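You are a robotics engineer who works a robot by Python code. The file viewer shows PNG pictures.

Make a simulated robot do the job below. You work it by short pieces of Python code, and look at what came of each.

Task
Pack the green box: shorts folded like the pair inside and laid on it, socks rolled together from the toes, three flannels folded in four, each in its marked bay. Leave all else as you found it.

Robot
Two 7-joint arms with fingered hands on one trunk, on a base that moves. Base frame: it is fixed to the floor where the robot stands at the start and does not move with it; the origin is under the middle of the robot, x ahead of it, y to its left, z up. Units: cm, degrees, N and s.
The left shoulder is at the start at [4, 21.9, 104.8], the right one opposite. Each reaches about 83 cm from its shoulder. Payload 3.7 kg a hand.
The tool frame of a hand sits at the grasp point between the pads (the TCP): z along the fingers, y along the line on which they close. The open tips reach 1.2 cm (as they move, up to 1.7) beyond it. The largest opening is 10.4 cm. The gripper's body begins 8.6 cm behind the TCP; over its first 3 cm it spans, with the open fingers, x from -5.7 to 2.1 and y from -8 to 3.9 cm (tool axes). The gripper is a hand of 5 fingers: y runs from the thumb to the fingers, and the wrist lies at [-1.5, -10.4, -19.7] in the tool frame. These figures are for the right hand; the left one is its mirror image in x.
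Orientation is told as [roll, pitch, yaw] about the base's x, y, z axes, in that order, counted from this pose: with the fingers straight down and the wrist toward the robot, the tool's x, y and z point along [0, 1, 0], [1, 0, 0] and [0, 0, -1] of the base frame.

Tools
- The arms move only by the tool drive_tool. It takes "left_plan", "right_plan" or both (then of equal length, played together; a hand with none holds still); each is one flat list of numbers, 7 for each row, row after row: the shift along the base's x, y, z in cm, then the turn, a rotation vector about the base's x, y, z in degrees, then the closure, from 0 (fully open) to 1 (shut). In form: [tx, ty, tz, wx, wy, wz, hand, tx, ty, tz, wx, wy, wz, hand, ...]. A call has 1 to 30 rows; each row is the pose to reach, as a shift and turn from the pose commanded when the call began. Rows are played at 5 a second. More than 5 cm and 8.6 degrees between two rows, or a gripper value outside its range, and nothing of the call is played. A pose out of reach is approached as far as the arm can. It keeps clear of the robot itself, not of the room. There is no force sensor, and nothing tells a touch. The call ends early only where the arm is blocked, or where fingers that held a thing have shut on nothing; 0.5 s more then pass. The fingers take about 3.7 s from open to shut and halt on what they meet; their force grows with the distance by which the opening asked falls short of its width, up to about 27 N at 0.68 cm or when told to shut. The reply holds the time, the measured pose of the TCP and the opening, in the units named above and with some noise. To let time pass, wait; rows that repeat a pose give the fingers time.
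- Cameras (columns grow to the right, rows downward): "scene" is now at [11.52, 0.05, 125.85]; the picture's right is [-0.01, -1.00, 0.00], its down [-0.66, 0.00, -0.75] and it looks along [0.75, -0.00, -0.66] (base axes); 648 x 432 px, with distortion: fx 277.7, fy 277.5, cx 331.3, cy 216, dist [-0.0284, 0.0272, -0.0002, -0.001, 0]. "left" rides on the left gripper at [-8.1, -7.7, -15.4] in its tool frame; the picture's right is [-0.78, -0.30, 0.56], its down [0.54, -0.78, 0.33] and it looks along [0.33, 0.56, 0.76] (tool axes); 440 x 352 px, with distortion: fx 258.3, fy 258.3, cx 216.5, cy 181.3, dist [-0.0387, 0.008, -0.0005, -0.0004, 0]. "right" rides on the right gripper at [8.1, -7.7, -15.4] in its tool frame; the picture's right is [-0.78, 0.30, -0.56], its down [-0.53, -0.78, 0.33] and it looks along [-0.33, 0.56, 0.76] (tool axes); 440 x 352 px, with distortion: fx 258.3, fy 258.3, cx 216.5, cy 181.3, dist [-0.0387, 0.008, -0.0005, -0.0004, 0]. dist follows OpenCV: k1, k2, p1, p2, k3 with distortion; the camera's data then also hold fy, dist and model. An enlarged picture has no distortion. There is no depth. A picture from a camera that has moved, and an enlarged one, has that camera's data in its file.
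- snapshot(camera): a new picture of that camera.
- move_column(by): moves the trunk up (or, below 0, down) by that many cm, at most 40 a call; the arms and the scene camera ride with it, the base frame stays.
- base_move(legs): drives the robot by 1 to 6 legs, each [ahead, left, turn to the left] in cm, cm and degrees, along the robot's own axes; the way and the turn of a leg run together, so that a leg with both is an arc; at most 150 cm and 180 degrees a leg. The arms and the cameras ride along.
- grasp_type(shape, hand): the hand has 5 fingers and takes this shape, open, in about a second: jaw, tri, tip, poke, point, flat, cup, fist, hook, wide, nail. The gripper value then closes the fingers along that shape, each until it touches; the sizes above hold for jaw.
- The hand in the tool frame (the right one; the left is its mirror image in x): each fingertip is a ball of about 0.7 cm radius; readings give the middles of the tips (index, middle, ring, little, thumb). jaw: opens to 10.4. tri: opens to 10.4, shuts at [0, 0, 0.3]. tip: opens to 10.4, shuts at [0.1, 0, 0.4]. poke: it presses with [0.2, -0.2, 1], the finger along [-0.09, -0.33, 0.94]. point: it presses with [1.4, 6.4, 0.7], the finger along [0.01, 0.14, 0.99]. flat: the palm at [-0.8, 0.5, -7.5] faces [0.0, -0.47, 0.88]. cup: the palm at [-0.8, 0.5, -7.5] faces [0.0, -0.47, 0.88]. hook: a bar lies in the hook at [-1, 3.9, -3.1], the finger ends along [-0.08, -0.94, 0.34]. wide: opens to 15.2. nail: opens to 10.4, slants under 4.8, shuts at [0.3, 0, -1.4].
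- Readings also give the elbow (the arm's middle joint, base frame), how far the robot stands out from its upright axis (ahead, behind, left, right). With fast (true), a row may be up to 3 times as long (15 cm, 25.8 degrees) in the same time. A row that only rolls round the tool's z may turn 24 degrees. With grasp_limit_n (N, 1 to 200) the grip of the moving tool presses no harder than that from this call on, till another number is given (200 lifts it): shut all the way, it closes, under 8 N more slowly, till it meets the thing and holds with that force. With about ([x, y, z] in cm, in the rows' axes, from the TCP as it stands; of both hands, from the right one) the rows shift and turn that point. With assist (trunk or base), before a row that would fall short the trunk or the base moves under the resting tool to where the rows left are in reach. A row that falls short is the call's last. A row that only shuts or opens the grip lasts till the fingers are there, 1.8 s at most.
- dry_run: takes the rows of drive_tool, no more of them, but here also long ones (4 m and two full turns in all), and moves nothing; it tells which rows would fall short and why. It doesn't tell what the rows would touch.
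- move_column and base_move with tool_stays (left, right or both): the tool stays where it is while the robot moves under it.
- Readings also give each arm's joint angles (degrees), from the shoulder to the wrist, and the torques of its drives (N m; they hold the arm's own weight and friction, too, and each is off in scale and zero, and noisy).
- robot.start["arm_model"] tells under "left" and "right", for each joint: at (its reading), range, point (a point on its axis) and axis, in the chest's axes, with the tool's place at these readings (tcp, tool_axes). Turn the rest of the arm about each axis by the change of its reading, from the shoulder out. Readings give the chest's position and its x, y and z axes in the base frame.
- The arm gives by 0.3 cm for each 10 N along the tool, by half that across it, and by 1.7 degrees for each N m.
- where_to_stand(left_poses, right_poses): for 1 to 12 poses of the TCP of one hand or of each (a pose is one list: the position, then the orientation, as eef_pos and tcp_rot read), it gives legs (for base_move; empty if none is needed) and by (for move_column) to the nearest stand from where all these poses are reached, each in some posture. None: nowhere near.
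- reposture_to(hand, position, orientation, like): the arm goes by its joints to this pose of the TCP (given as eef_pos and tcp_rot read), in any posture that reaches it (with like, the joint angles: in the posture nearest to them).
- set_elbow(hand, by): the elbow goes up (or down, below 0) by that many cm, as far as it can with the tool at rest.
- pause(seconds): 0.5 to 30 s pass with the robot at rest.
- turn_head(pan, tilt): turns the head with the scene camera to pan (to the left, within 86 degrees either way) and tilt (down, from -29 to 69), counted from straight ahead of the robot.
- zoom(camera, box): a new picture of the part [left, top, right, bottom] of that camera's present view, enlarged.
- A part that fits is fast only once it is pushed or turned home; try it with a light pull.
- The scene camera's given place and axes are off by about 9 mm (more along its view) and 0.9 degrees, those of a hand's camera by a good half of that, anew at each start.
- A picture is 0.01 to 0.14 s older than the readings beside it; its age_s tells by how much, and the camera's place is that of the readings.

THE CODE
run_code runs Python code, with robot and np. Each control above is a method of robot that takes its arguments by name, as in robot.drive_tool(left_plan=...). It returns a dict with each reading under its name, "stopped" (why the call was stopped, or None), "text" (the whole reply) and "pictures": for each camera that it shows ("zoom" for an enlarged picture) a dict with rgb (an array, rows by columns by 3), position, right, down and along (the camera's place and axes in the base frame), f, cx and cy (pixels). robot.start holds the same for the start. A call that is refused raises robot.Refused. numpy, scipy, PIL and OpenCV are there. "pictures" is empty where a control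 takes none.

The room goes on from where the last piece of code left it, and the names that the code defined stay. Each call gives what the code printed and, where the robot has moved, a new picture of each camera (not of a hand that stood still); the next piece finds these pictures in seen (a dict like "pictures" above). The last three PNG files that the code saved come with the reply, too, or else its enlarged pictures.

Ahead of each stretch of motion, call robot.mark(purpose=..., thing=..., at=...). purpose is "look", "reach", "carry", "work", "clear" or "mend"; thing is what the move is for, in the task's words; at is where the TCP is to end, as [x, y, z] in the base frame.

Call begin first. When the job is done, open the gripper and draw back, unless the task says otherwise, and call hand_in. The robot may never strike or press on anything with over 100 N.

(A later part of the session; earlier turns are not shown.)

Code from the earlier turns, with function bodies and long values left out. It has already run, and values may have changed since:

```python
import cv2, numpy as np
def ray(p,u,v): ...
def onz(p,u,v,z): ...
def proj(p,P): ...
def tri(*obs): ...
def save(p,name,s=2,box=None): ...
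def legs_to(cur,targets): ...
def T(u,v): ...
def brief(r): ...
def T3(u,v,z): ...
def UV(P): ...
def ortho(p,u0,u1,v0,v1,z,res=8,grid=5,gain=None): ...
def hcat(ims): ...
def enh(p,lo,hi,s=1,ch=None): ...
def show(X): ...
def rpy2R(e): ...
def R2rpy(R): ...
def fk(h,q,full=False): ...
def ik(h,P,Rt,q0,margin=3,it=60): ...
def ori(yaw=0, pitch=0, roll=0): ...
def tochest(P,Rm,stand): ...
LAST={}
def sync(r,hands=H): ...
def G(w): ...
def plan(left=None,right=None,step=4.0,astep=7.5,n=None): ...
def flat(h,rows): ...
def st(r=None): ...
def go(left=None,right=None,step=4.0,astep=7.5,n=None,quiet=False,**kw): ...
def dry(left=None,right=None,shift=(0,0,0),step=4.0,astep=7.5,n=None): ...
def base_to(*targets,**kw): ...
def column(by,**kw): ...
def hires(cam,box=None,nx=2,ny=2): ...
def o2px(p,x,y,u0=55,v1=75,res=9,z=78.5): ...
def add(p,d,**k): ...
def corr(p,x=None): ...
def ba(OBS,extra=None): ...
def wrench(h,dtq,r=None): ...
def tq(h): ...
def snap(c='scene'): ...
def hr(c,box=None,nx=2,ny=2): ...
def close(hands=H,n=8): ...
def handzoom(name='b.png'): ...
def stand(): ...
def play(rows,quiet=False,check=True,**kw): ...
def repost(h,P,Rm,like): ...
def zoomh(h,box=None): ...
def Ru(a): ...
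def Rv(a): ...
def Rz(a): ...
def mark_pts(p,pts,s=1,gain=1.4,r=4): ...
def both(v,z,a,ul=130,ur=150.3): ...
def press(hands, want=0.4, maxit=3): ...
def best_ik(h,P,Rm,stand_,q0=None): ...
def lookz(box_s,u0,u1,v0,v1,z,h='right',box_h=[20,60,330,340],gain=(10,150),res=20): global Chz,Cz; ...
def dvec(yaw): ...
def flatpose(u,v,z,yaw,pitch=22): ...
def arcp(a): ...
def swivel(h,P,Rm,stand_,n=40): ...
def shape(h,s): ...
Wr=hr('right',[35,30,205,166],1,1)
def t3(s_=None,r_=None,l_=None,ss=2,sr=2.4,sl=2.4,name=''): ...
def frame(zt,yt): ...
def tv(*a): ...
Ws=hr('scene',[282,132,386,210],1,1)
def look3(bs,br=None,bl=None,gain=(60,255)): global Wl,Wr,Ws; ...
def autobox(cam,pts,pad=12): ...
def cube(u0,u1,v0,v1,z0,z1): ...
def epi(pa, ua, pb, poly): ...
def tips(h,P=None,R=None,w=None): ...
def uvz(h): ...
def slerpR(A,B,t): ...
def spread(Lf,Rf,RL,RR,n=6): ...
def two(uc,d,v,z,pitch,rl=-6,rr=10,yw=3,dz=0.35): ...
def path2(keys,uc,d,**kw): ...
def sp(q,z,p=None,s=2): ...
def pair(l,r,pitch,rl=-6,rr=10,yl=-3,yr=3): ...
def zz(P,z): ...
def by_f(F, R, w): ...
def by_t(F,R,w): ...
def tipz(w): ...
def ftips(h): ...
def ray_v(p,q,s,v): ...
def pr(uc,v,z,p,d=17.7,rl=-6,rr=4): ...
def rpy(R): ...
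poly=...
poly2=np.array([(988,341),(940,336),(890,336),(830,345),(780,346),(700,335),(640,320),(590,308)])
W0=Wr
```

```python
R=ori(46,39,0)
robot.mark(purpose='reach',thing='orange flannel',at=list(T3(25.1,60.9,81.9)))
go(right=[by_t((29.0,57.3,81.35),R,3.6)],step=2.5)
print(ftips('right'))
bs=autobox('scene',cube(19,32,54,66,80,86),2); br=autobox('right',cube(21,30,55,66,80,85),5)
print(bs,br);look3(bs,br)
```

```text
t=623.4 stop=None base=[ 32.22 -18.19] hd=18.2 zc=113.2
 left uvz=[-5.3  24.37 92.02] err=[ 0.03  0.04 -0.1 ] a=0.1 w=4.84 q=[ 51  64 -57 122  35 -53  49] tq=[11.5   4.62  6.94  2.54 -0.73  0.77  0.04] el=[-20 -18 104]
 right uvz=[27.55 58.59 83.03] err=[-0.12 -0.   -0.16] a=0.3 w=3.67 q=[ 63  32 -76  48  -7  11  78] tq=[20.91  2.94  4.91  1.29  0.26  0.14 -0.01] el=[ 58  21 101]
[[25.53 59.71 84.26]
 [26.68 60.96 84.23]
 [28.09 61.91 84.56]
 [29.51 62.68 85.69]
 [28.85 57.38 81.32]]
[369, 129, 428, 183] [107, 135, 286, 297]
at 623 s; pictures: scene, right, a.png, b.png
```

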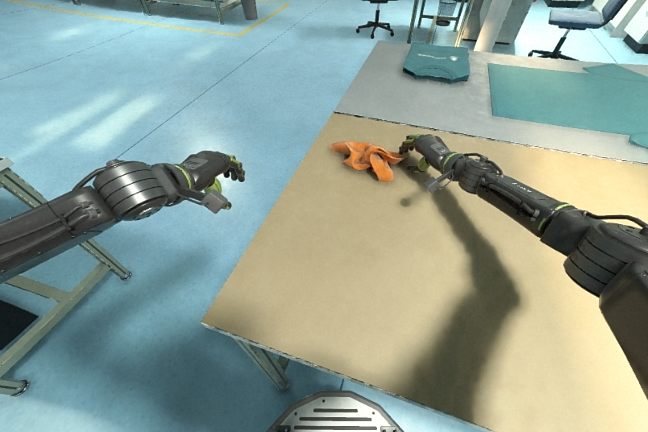

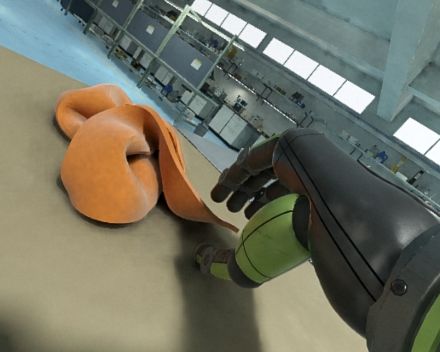

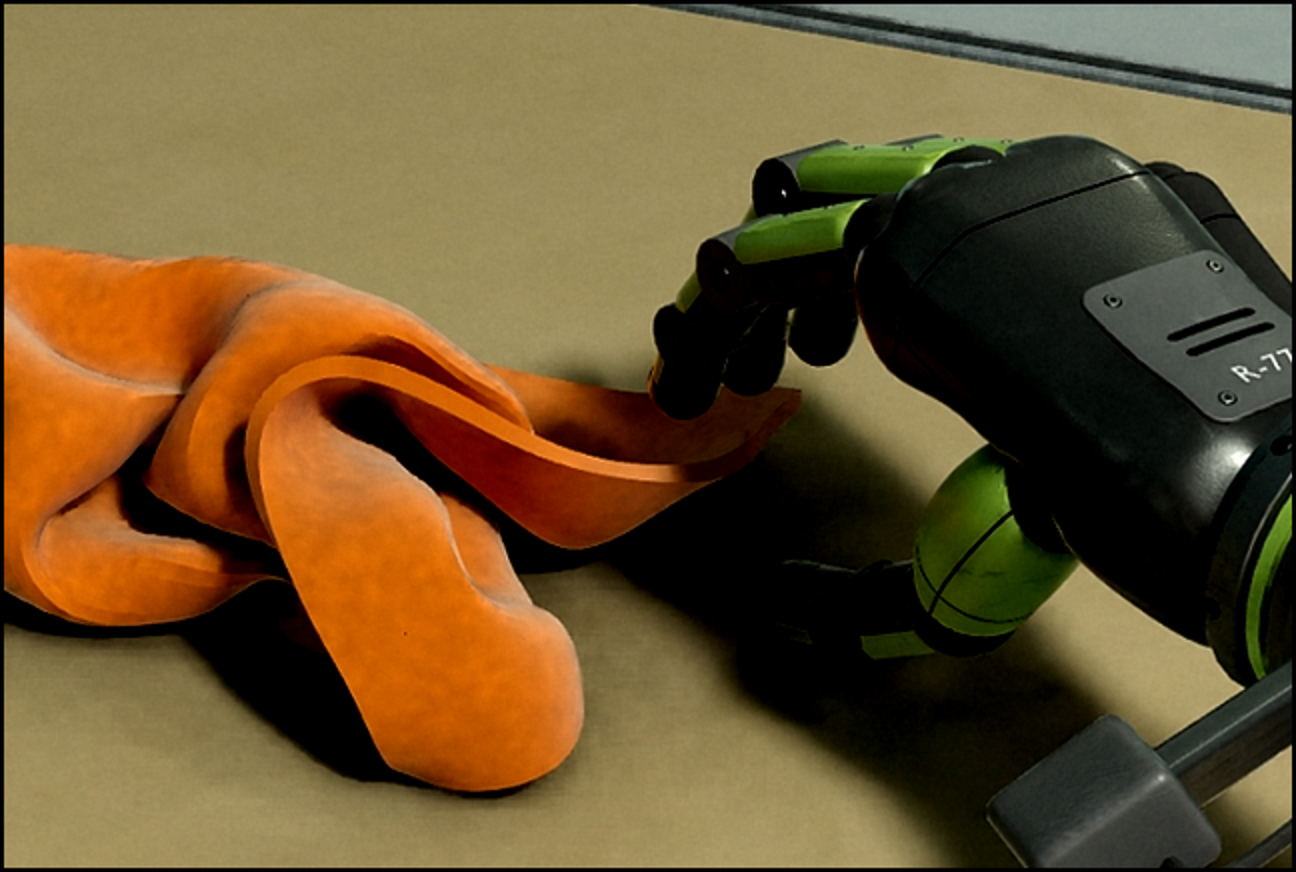

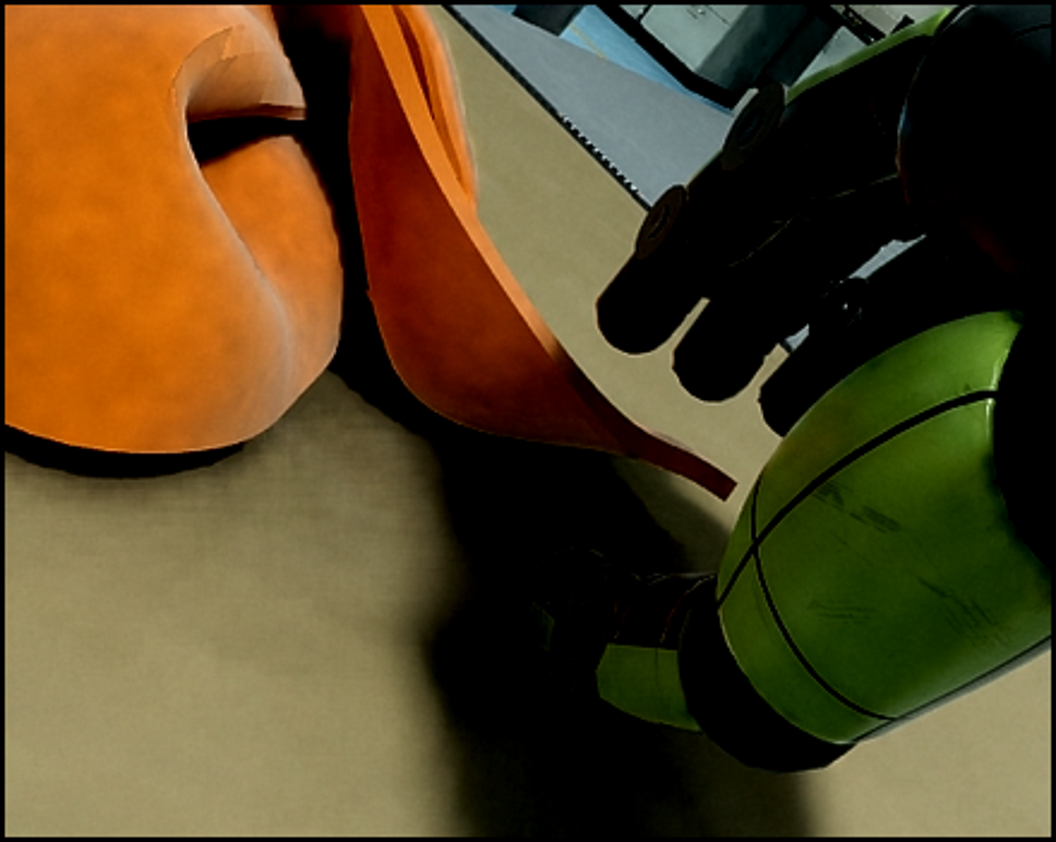

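```python
t3((801,390),(737,484),name='Q1top')
X,e=tri((W0,987/2.4,666/2.4),(Wr,737/2.4,484/2.4));print('right-right',UV(X),X[2],e)
X,e=tri((W0,630/2.4,608/2.4),(Wr,420/2.4,402/2.4));print('foot',UV(X),X[2],e)
poly=np.array([(801,408),(775,436),(745,465),(715,478),(670,483),(620,480),(560,466),(500,442),(440,412)])
for q in [(690,478),(640,457),(600,420),(555,360),(510,300),(460,220)]:
    epi(Wr,np.array(q)/2.4,Ws,poly/2)
t3((683,385),(635,317),name='index')
```

```text
Q1top [28.24 62.52 83.01] [0.11, 0.11]
right-right [27.82 63.97] 82.43375684995966 [0.05, 0.05]
foot [23.94 59.05] 80.82267215832293 [0.06, 0.06]
[27.98 60.68 83.04] 0.0
[27.52 59.42 83.13] 0.0
[27.   58.39 83.45] 0.0
[26.28 57.3  83.98] 0.0
[25.47 56.58 84.35] 0.0
[24.4  55.92 84.84] 0.0
index [25.88 59.6  84.65] [0.08, 0.08]
at 623 s; pictures: none, as the robot has not moved
```

```python
go(right=[by_t((27.0,59.4,81.3),R,3.5),by_t((25.45,60.85,81.35),R,2.6)],step=1.2)
print(ftips('right'))
look3([372,130,422,175],[120,135,280,290],gain=(20,200))
```

```text
t=625.0 stop=None base=[ 32.22 -18.19] hd=18.2 zc=113.3
 left uvz=[-5.3  24.33 92.02] err=[ 0.04  0.01 -0.1 ] a=0.1 w=4.84 q=[ 51  64 -57 122  35 -53  49] tq=[12.17  4.32  6.46  1.93 -0.6   0.76 -0.08] el=[-20 -18 104]
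 right uvz=[24.27 61.9  82.7 ] err=[-0.13  0.03 -0.17] a=0.1 w=2.11 q=[ 68  10 -76   8  -5  30  74] tq=[23.62  1.21  1.03  1.04  0.5   0.22 -0.01] el=[ 46  22 102]
[[22.86 62.51 83.46]
 [23.91 63.77 83.58]
 [25.41 64.74 83.49]
 [26.82 65.29 84.66]
 [24.68 61.25 81.96]]
at 625 s; pictures: scene, right, a.png, b.png
```

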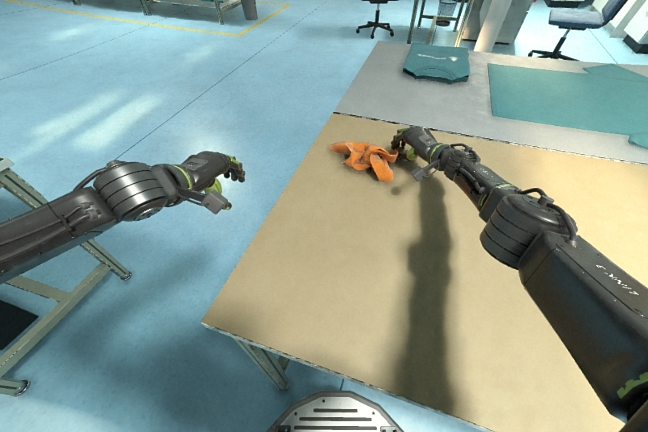

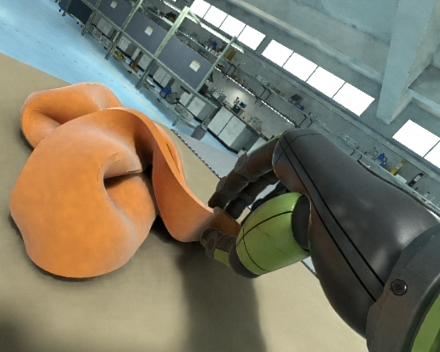

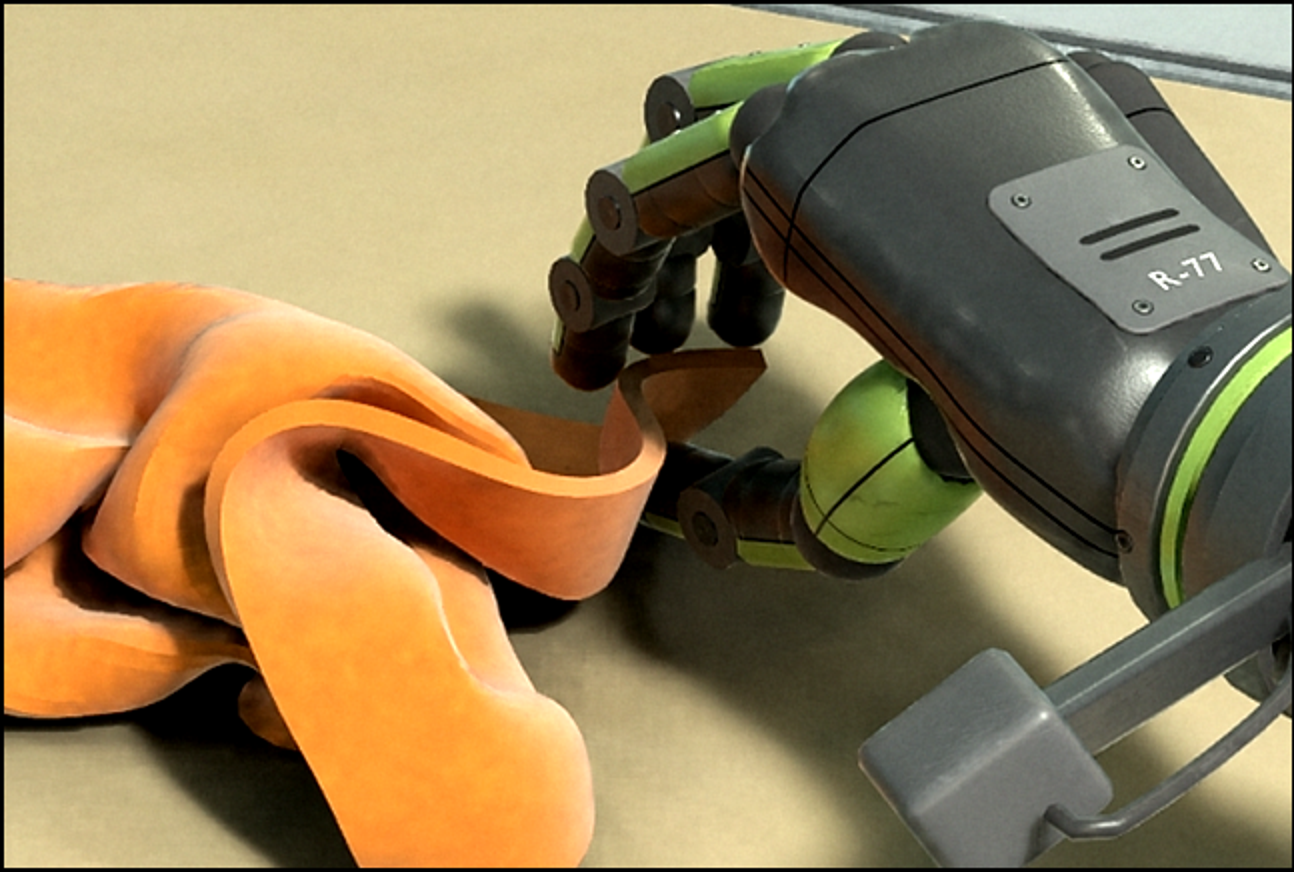

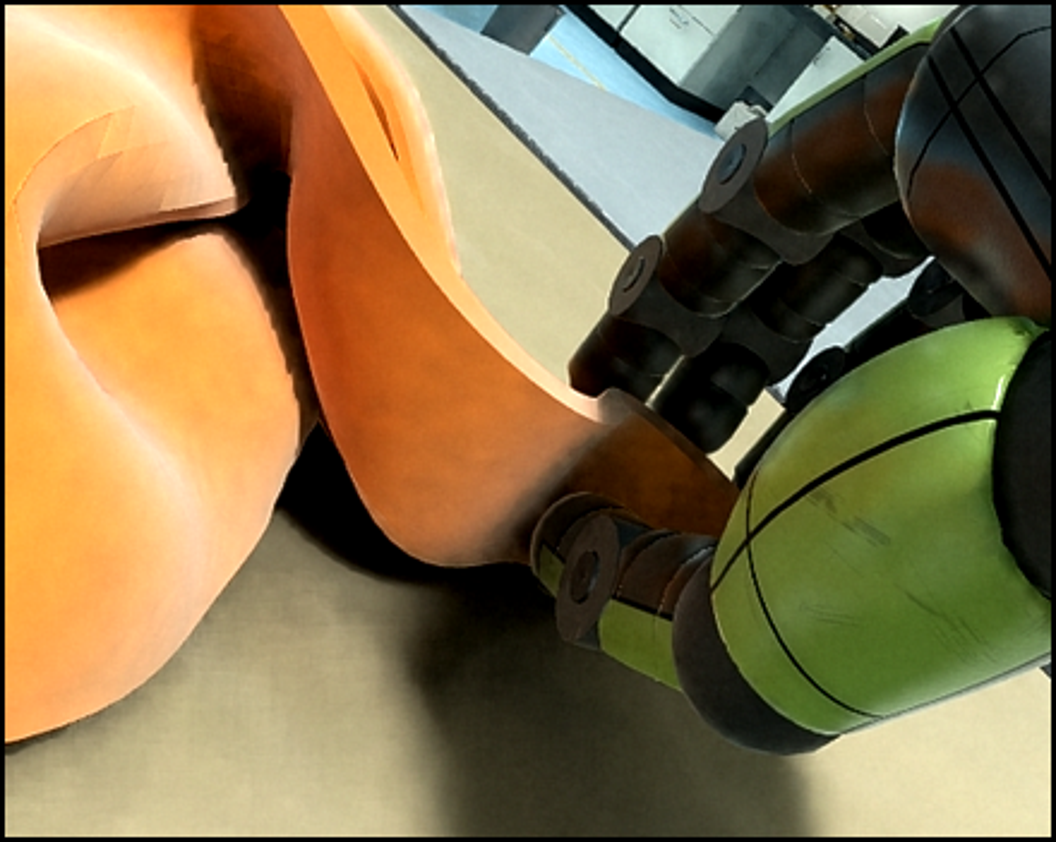

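```python
poly=np.array([(765,352),(720,350),(670,354),(635,366),(628,385),(645,415),(660,445),(645,472),(600,488),(540,482)])
for q in [(735,488),(700,458),(660,420),(615,395),(590,405),(540,375),(480,315)]:
    epi(Wr,np.array(q)/2.4,Ws,poly/2)
print(sp((765,355),83.5),sp((765,355),84.0),sp((765,355),83.0))
t3((590,357),(605,378),name='index')
for yaw,pit in [(46,30),(46,24),(40,24)]:
    k=by_t((24.9,61.1,81.5),ori(yaw,pit,0),1.6)
    print(yaw,pit,np.round(UV(k[0]),1),round(k[0][2],1),end=' ')
    dry(right=[k])
```

```text
[25.31 63.79 83.57] 0.0
[24.69 63.43 83.6 ] 0.0
[24.18 62.38 83.9 ] 0.0
[25.08 58.14 85.16] 0.0
[24.99 57.98 84.91] 0.0
[24.53 57.44 84.91] 0.0
[23.73 56.94 85.04] 0.0
[26.42 64.14] [26.44 63.41] [26.41 64.87]
index [23.24 62.3  83.85] [0.16, 0.16]
46 30 [24. 62.] 82.5 2 rows: right hand would fall short: row 2 (row 2: the arm is stretched; short by 0.4 cm and 5.0 degrees; the last pose is in reach with the trunk moved by -5.0 cm; with assist the robot looks for a place from which the rows are in reach)
right fingertips at the last pose, as now bent (base frame): [[79.9, 53.5, 83.0], [81.0, 54.6, 83.1], [82.7, 55.2, 83.1], [84.1, 55.9, 84.3], [81.8, 51.7, 81.6]]
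46 24 [23.9 62. ] 82.4 2 rows: right hand would fall short: row 1, 2 (row 1: the arm is stretched; short by 0.3 cm and 4.0 degrees; the last pose is in reach with the trunk moved by -5.0 cm; with assist the robot looks for a place from which the rows are in reach)
right fingertips at the last pose, as now bent (base frame): [[79.8, 53.6, 82.7], [80.9, 54.7, 82.7], [82.6, 55.3, 82.8], [83.9, 56.1, 84.0], [81.8, 51.7, 81.6]]
40 24 [24.  62.1] 82.4 3 rows: every row is in reach
right fingertips at the last pose, as now bent (base frame): [[80.0, 53.8, 82.7], [81.3, 54.8, 82.7], [83.0, 55.3, 82.8], [84.4, 55.9, 84.0], [81.8, 51.8, 81.6]]
at 625 s; pictures: scene
```

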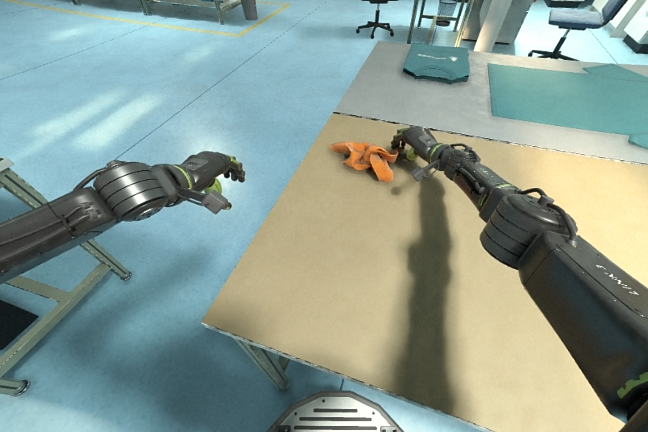

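```python
R=ori(38,20,0)
k=[(T3(24.1,61.7,82.25),R,None)]
dry(right=k)
go(right=k,astep=5)
print(ftips('right'))
look3([372,130,422,175],[120,135,280,290],gain=(20,200))
```

```text
3 rows: every row is in reach
right fingertips at the last pose, as now bent (base frame): [[80.0, 53.4, 82.4], [81.3, 54.4, 82.5], [83.1, 54.8, 82.6], [84.5, 55.4, 83.8], [81.8, 51.3, 81.5]]
t=626.8 stop=None base=[ 32.22 -18.19] hd=18.2 zc=113.2
 left uvz=[-5.36 24.33 91.99] err=[-0.02  0.01 -0.13] a=0.2 w=4.84 q=[ 51  64 -57 122  35 -53  49] tq=[12.35  3.8   6.73  2.49 -0.67  0.62  0.  ] el=[-20 -18 104]
 right uvz=[24.04 61.71 82.15] err=[-0.06  0.01 -0.1 ] a=0.2 w=2.65 q=[  76    7 -111    9  -28   22  131] tq=[25.04  0.33  1.11 -2.87  0.25 -0.59  0.  ] el=[ 44  22 105]
[[22.26 62.99 82.42]
 [23.71 63.97 82.48]
 [25.07 64.94 82.83]
 [26.3  65.59 84.02]
 [25.34 60.15 81.14]]
at 627 s; pictures: scene, right, a.png, b.png
```

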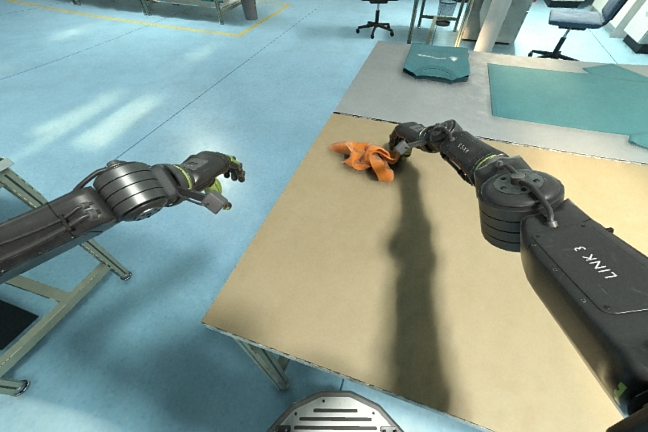

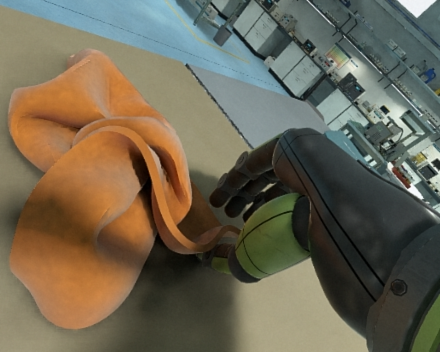

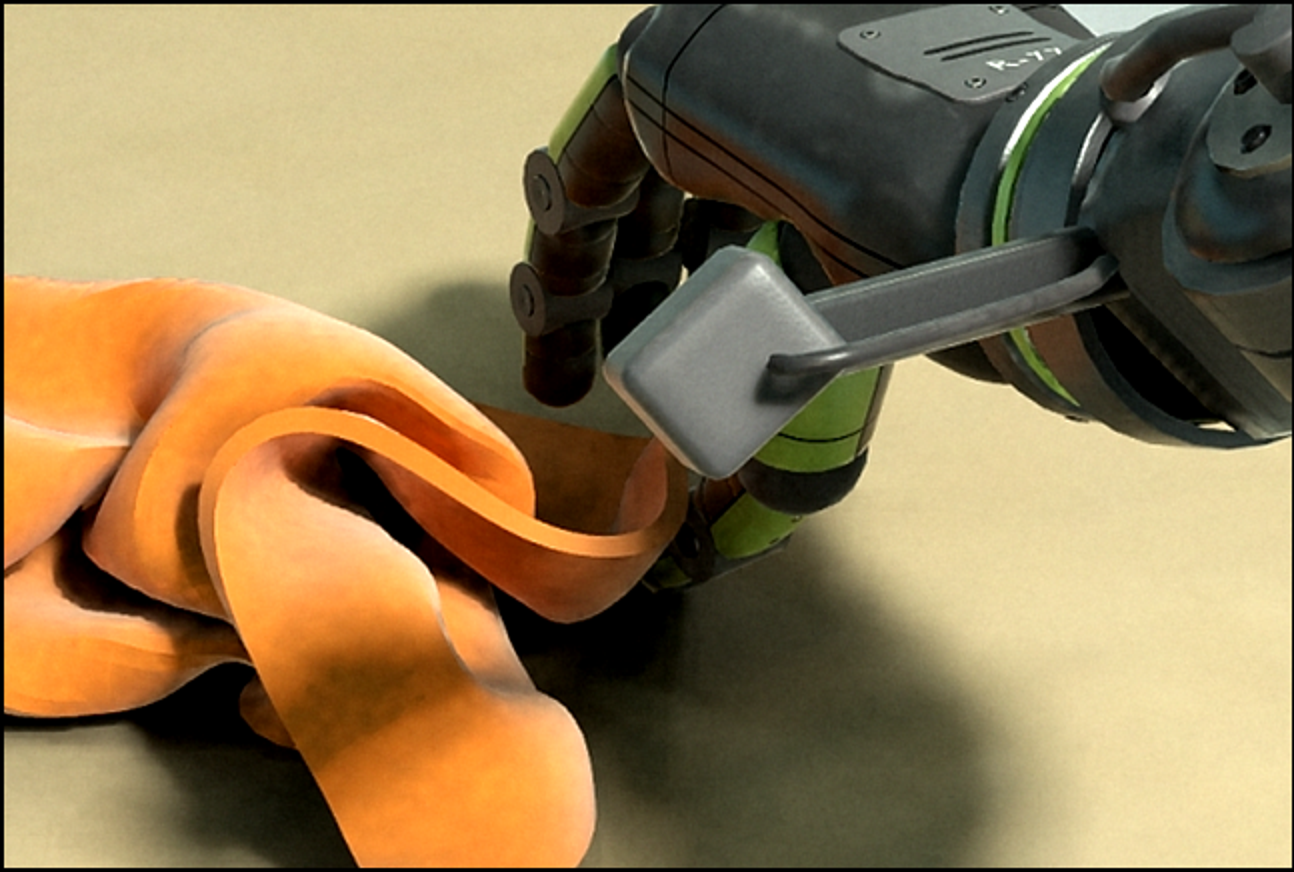

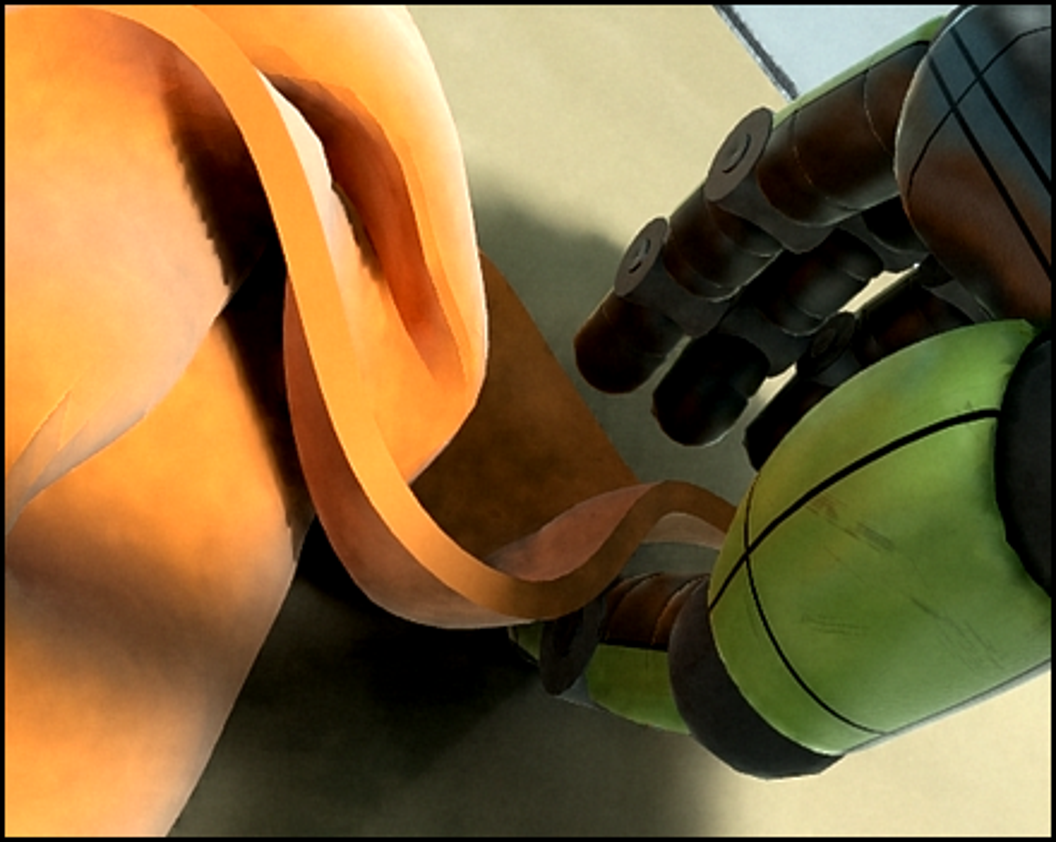

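```python
go(right=[(T3(24.3,61.35,81.85),R,1.0),(None,None,1.0)],n=[6,2])
look3([372,130,422,175],[120,135,280,290],gain=(20,200))
```

```text
t=629.8 stop=None base=[ 32.22 -18.19] hd=18.2 zc=113.2
 left uvz=[-5.33 24.32 91.99] err=[ 0.01 -0.01 -0.13] a=0.2 w=4.84 q=[ 51  64 -57 122  35 -53  49] tq=[12.17  3.44  6.7   1.86 -0.66  0.66 -0.03] el=[-20 -18 104]
 right uvz=[24.16 61.53 81.68] err=[-0.14  0.18 -0.17] a=0.1 w=0.35 q=[  75    8 -100   12  -43   22  134] tq=[23.55 -0.1   1.11 -1.88  0.22 -0.6  -0.01] el=[ 44  22 105]
at 630 s; pictures: scene, right, a.png, b.png
```

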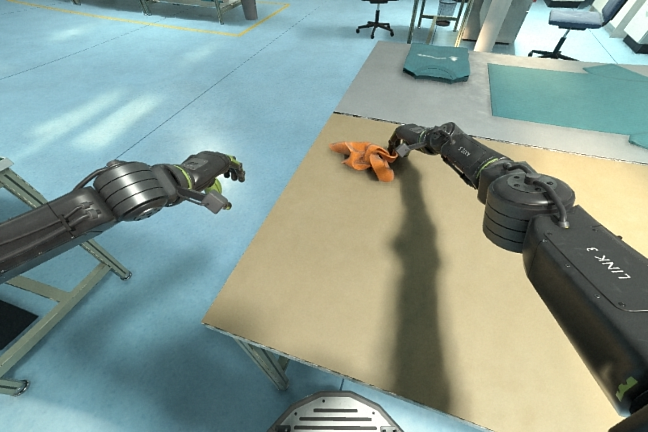

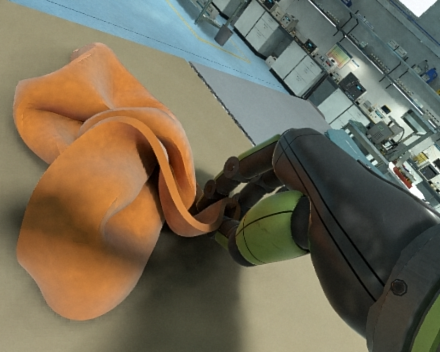

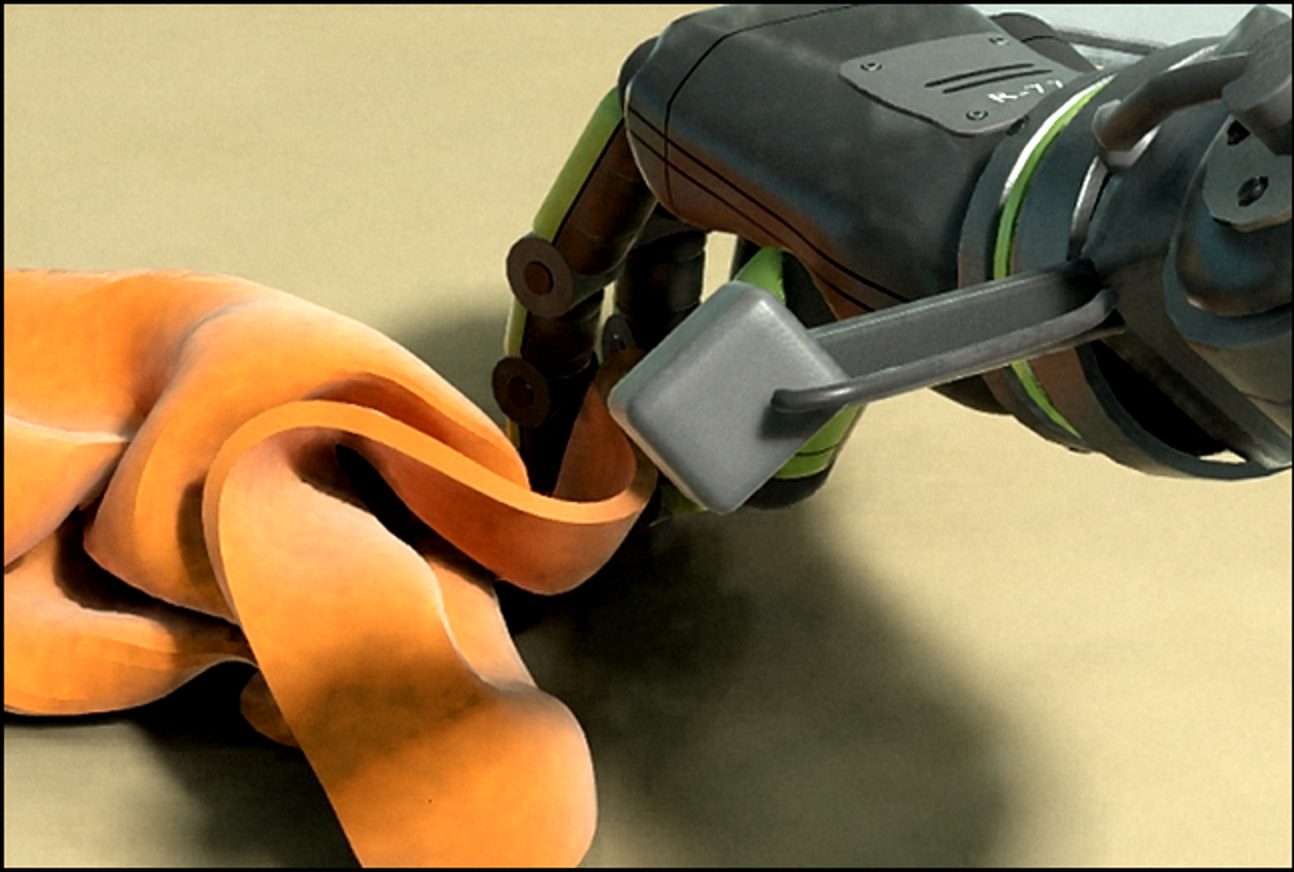

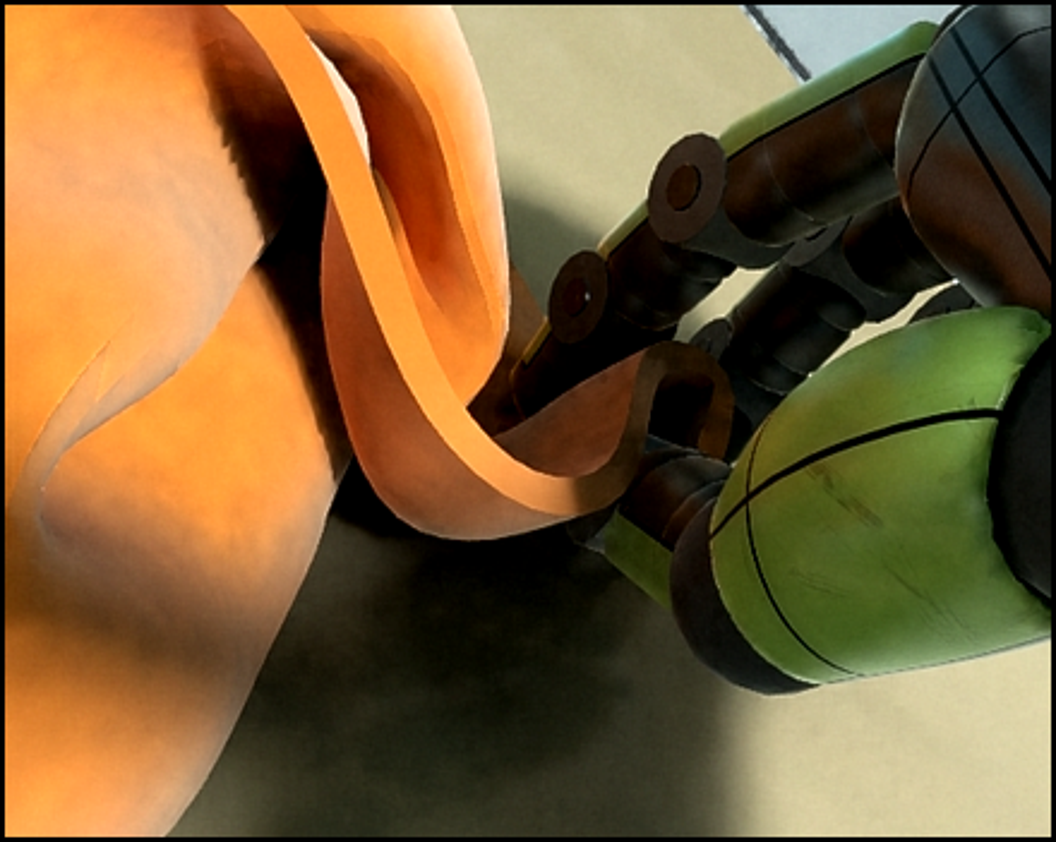

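```python
path=[(T3(28,57,87),ori(44,36,0),None),(T3(30,52,94),ori(36,32,0),None),(T3(30,43,102),ori(32,22,0),None),(T3(28,33,107),ori(30,12,0),None)]
dry(right=path)
robot.mark(purpose='carry',thing='orange flannel',at=list(T3(28,33,117)))
column(10);st()
path=[(P+np.array([0,0,10]),R_,g) for P,R_,g in path]
go(right=path,step=3.0,astep=6)
```

```text
13 rows: every row is in reach
right fingertips at the last pose, as now bent (base frame): [[79.8, 23.6, 106.8], [82.0, 24.3, 106.8], [83.8, 24.8, 107.0], [85.2, 25.3, 108.2], [80.9, 23.1, 106.9]]
t=631.6 stop=None base=[ 32.22 -18.19] hd=18.2 zc=123.2
 left uvz=[ -5.31  24.35 101.96] err=[0. 0. 0.] a=0.0 w=4.84 q=[ 51  64 -57 122  35 -53  49] tq=[12.33  3.82  6.7   2.24 -0.59  0.57 -0.09] el=[-21 -18 114]
 right uvz=[24.14 61.59 91.5 ] err=[0. 0. 0.] a=0.0 w=0.20 q=[  76    9 -107   14  -35   20  134] tq=[25.39  0.54  1.62 -3.    0.29 -0.61 -0.03] el=[ 45  23 115]
t=635.3 stop=None base=[ 32.22 -18.19] hd=18.2 zc=123.2
 left uvz=[ -5.3   24.31 101.97] err=[ 0.01 -0.04  0.01] a=0.0 w=4.84 q=[ 51  64 -57 122  35 -53  49] tq=[12.71  3.84  6.73  1.97 -0.61  0.67 -0.06] el=[-20 -18 114]
 right uvz=[ 28.07  32.74 117.26] err=[ 0.07 -0.26  0.26] a=0.2 w=0.16 q=[ 137   42 -124  120   71  -53   76] tq=[13.91 -2.84  4.35 -4.42 -0.86  0.28 -0.01] el=[ 65  15 141]
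at 635 s; pictures: scene, right, left
```

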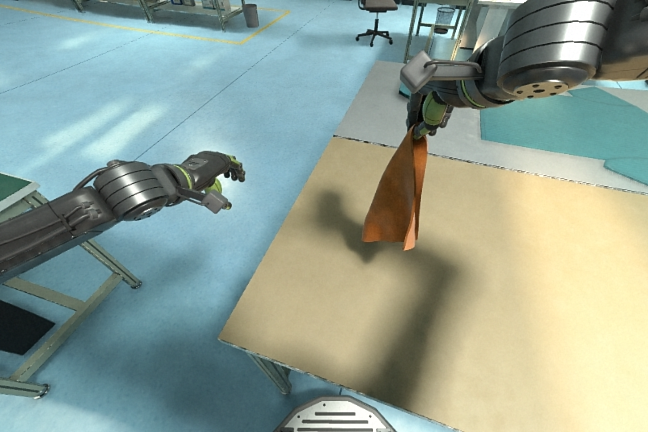

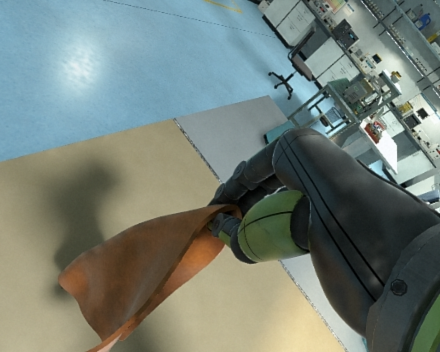

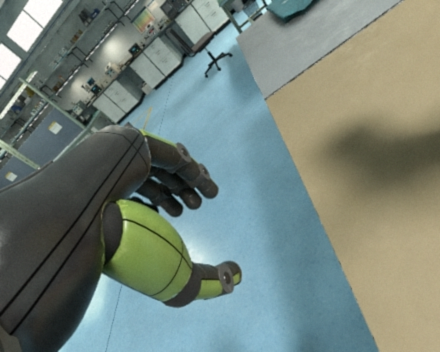

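```python
look3([335,110,460,265],[30,150,280,352],gain=(20,220))
p=hr('scene',[395,110,445,160],1,1);enh(p,10,200,2).save('c.png')
```

```text
at 639 s; pictures: a.png, b.png, c.png
```

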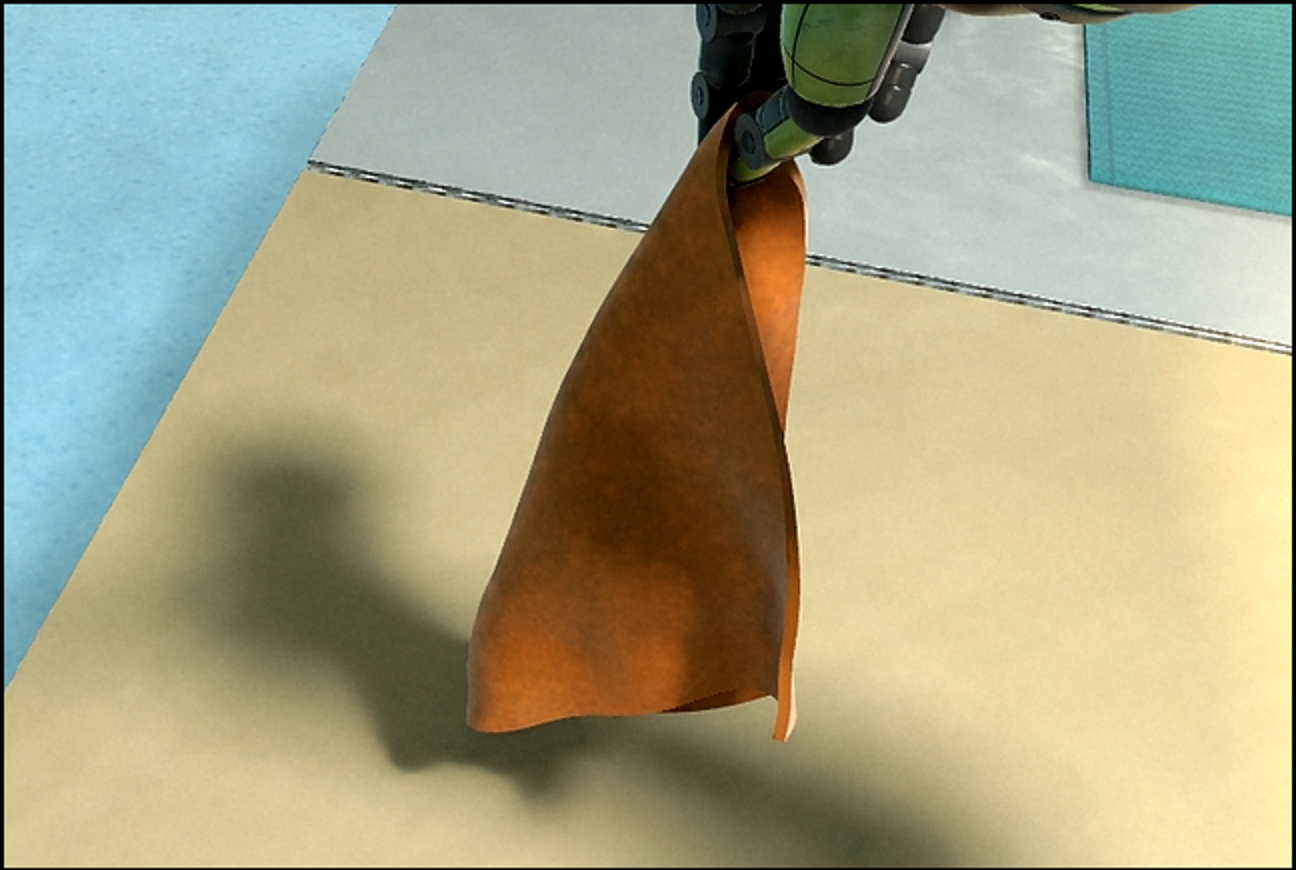

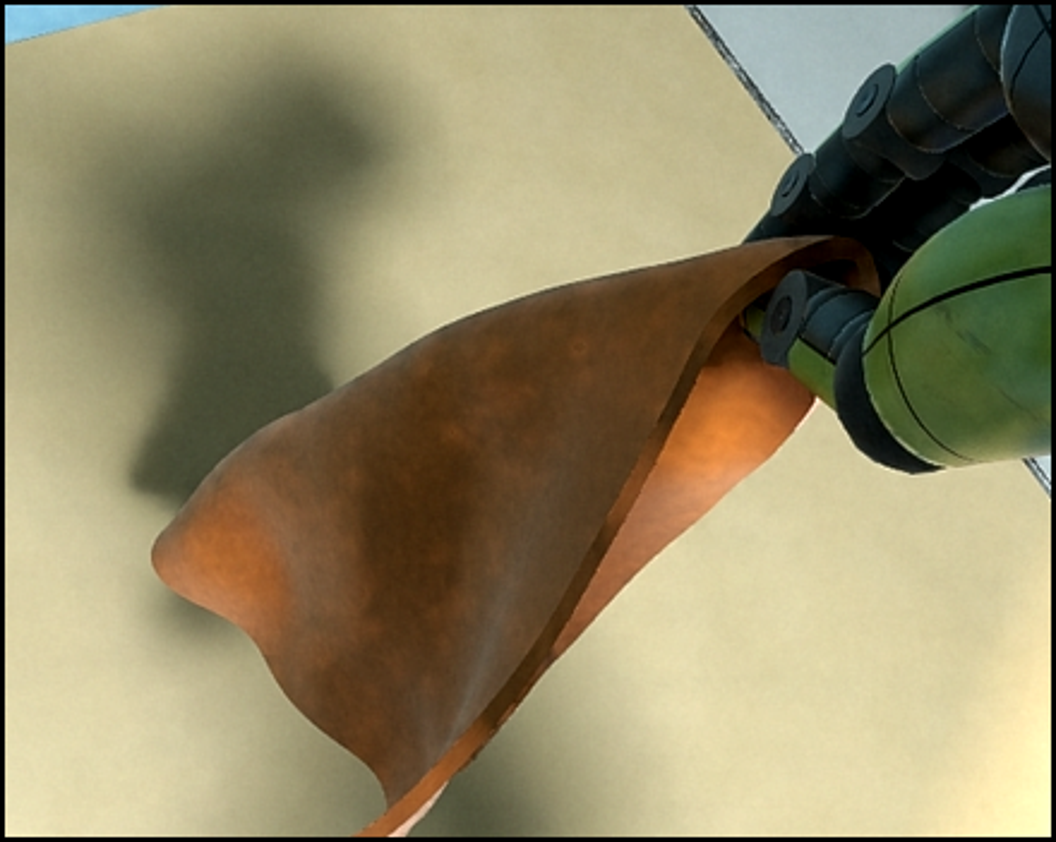

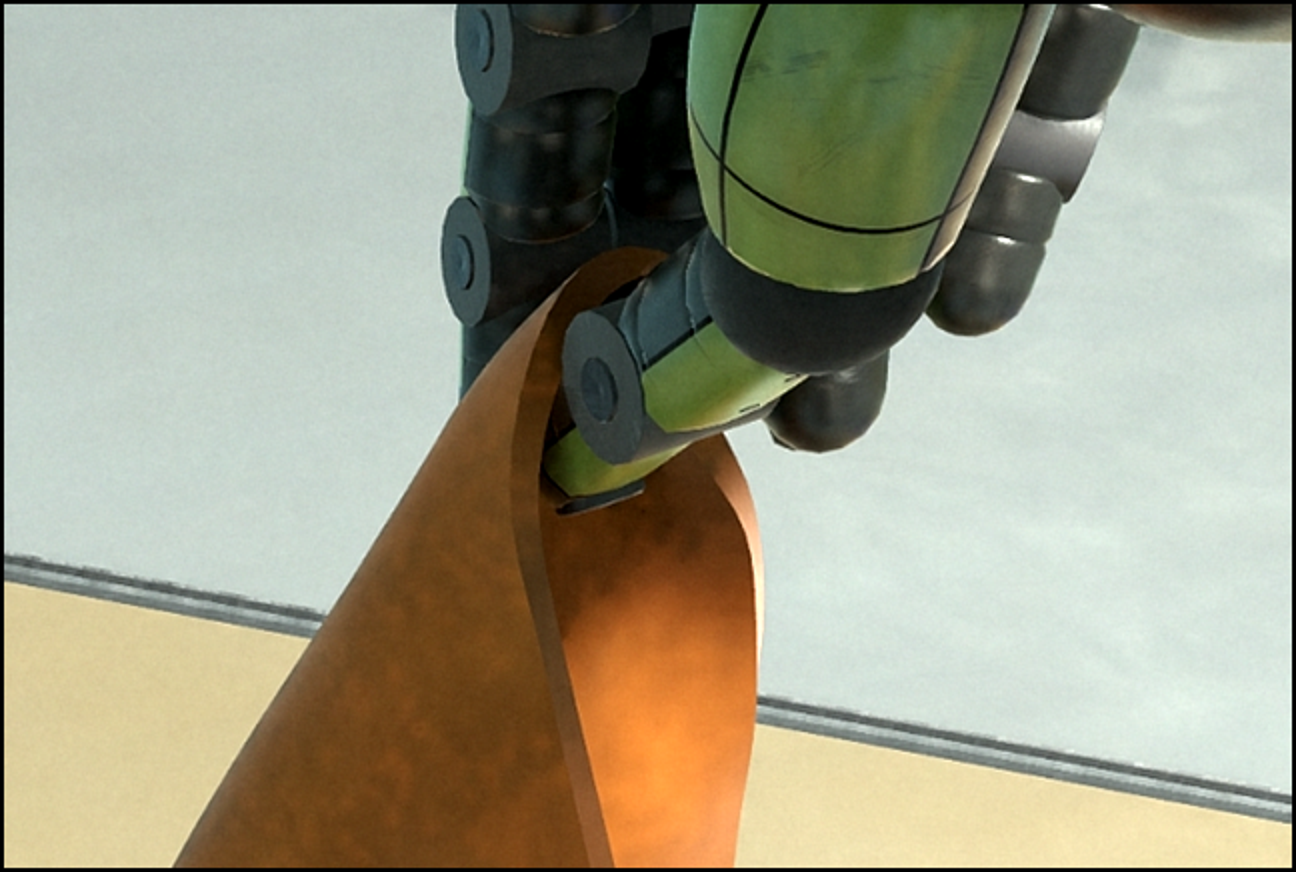

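```python
robot.mark(purpose='carry',thing='orange flannel',at=list(T3(92,27.5,117)))
print(LAST.get('stands_out') or [k for k in LAST])
base_to((44,-22.5,5),(80,-22.5,0));st()
```

```text
['stopped', 'text', 'time', 'left_eef_pos', 'left_tcp_rot', 'left_gripper_width', 'left_shape', 'left_fingertips', 'left_joint angles', 'left_joint torques', 'left_elbow', 'right_eef_pos', 'right_tcp_rot', 'right_gripper_width', 'right_shape', 'right_fingertips', 'right_joint angles', 'right_joint torques', 'right_elbow', 'trunk travel left (down, up)', 'robot x, y, heading', 'stands out', 'chest position', 'chest axes', 'head pan, tilt', 'cut short', "left joints allow a turn about the tool's z of", "right joints allow a turn about the tool's z of", 'stopped in row 8 (right hand)', 'right hand out of reach, approached as far as the arm can', 'stopped in row 3 (right hand)', 'stopped (right hand)']
t=643.5 stop=None base=[ 80.09 -22.06] hd=-0.3 zc=123.2
 left uvz=[ 58.42  29.8  102.  ] err=[0. 0. 0.] a=0.0 w=4.84 q=[ 51  64 -57 122  35 -53  49] tq=[12.53  3.66  6.6   1.88 -0.67  0.63 -0.07] el=[ 31  -5 114]
 right uvz=[ 92.76  27.27 117.23] err=[0. 0. 0.] a=0.0 w=0.16 q=[ 138   42 -124  120   72  -53   76] tq=[14.42 -2.19  4.93 -4.08 -0.93  0.27  0.01] el=[122  -1 141]
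at 644 s; pictures: scene, right, left
```

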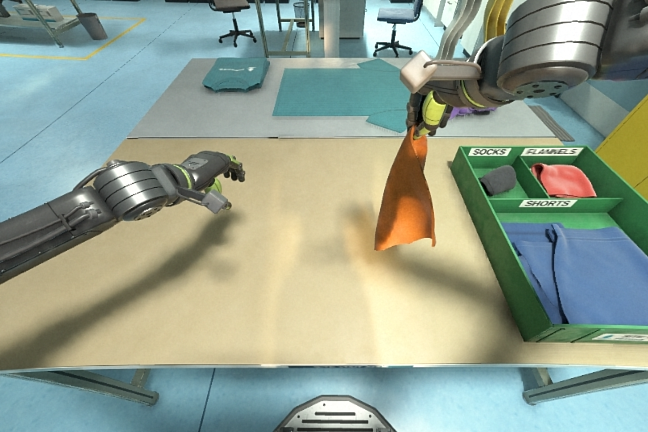

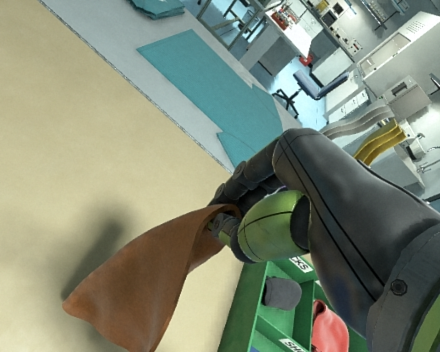

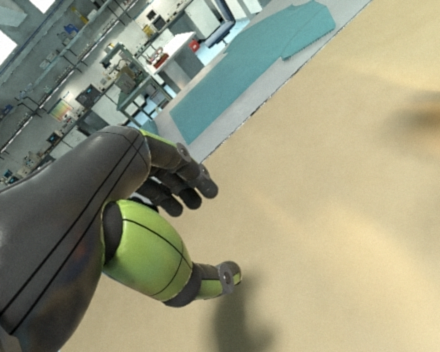

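```python
import time
time.sleep(1.5)
look3([335,110,470,270],[30,150,280,352],gain=(20,220))
p=hr('scene',[365,200,450,260],1,1);enh(p,10,220,2).save('c.png')
```

```text
at 648 s; pictures: a.png, b.png, c.png
```

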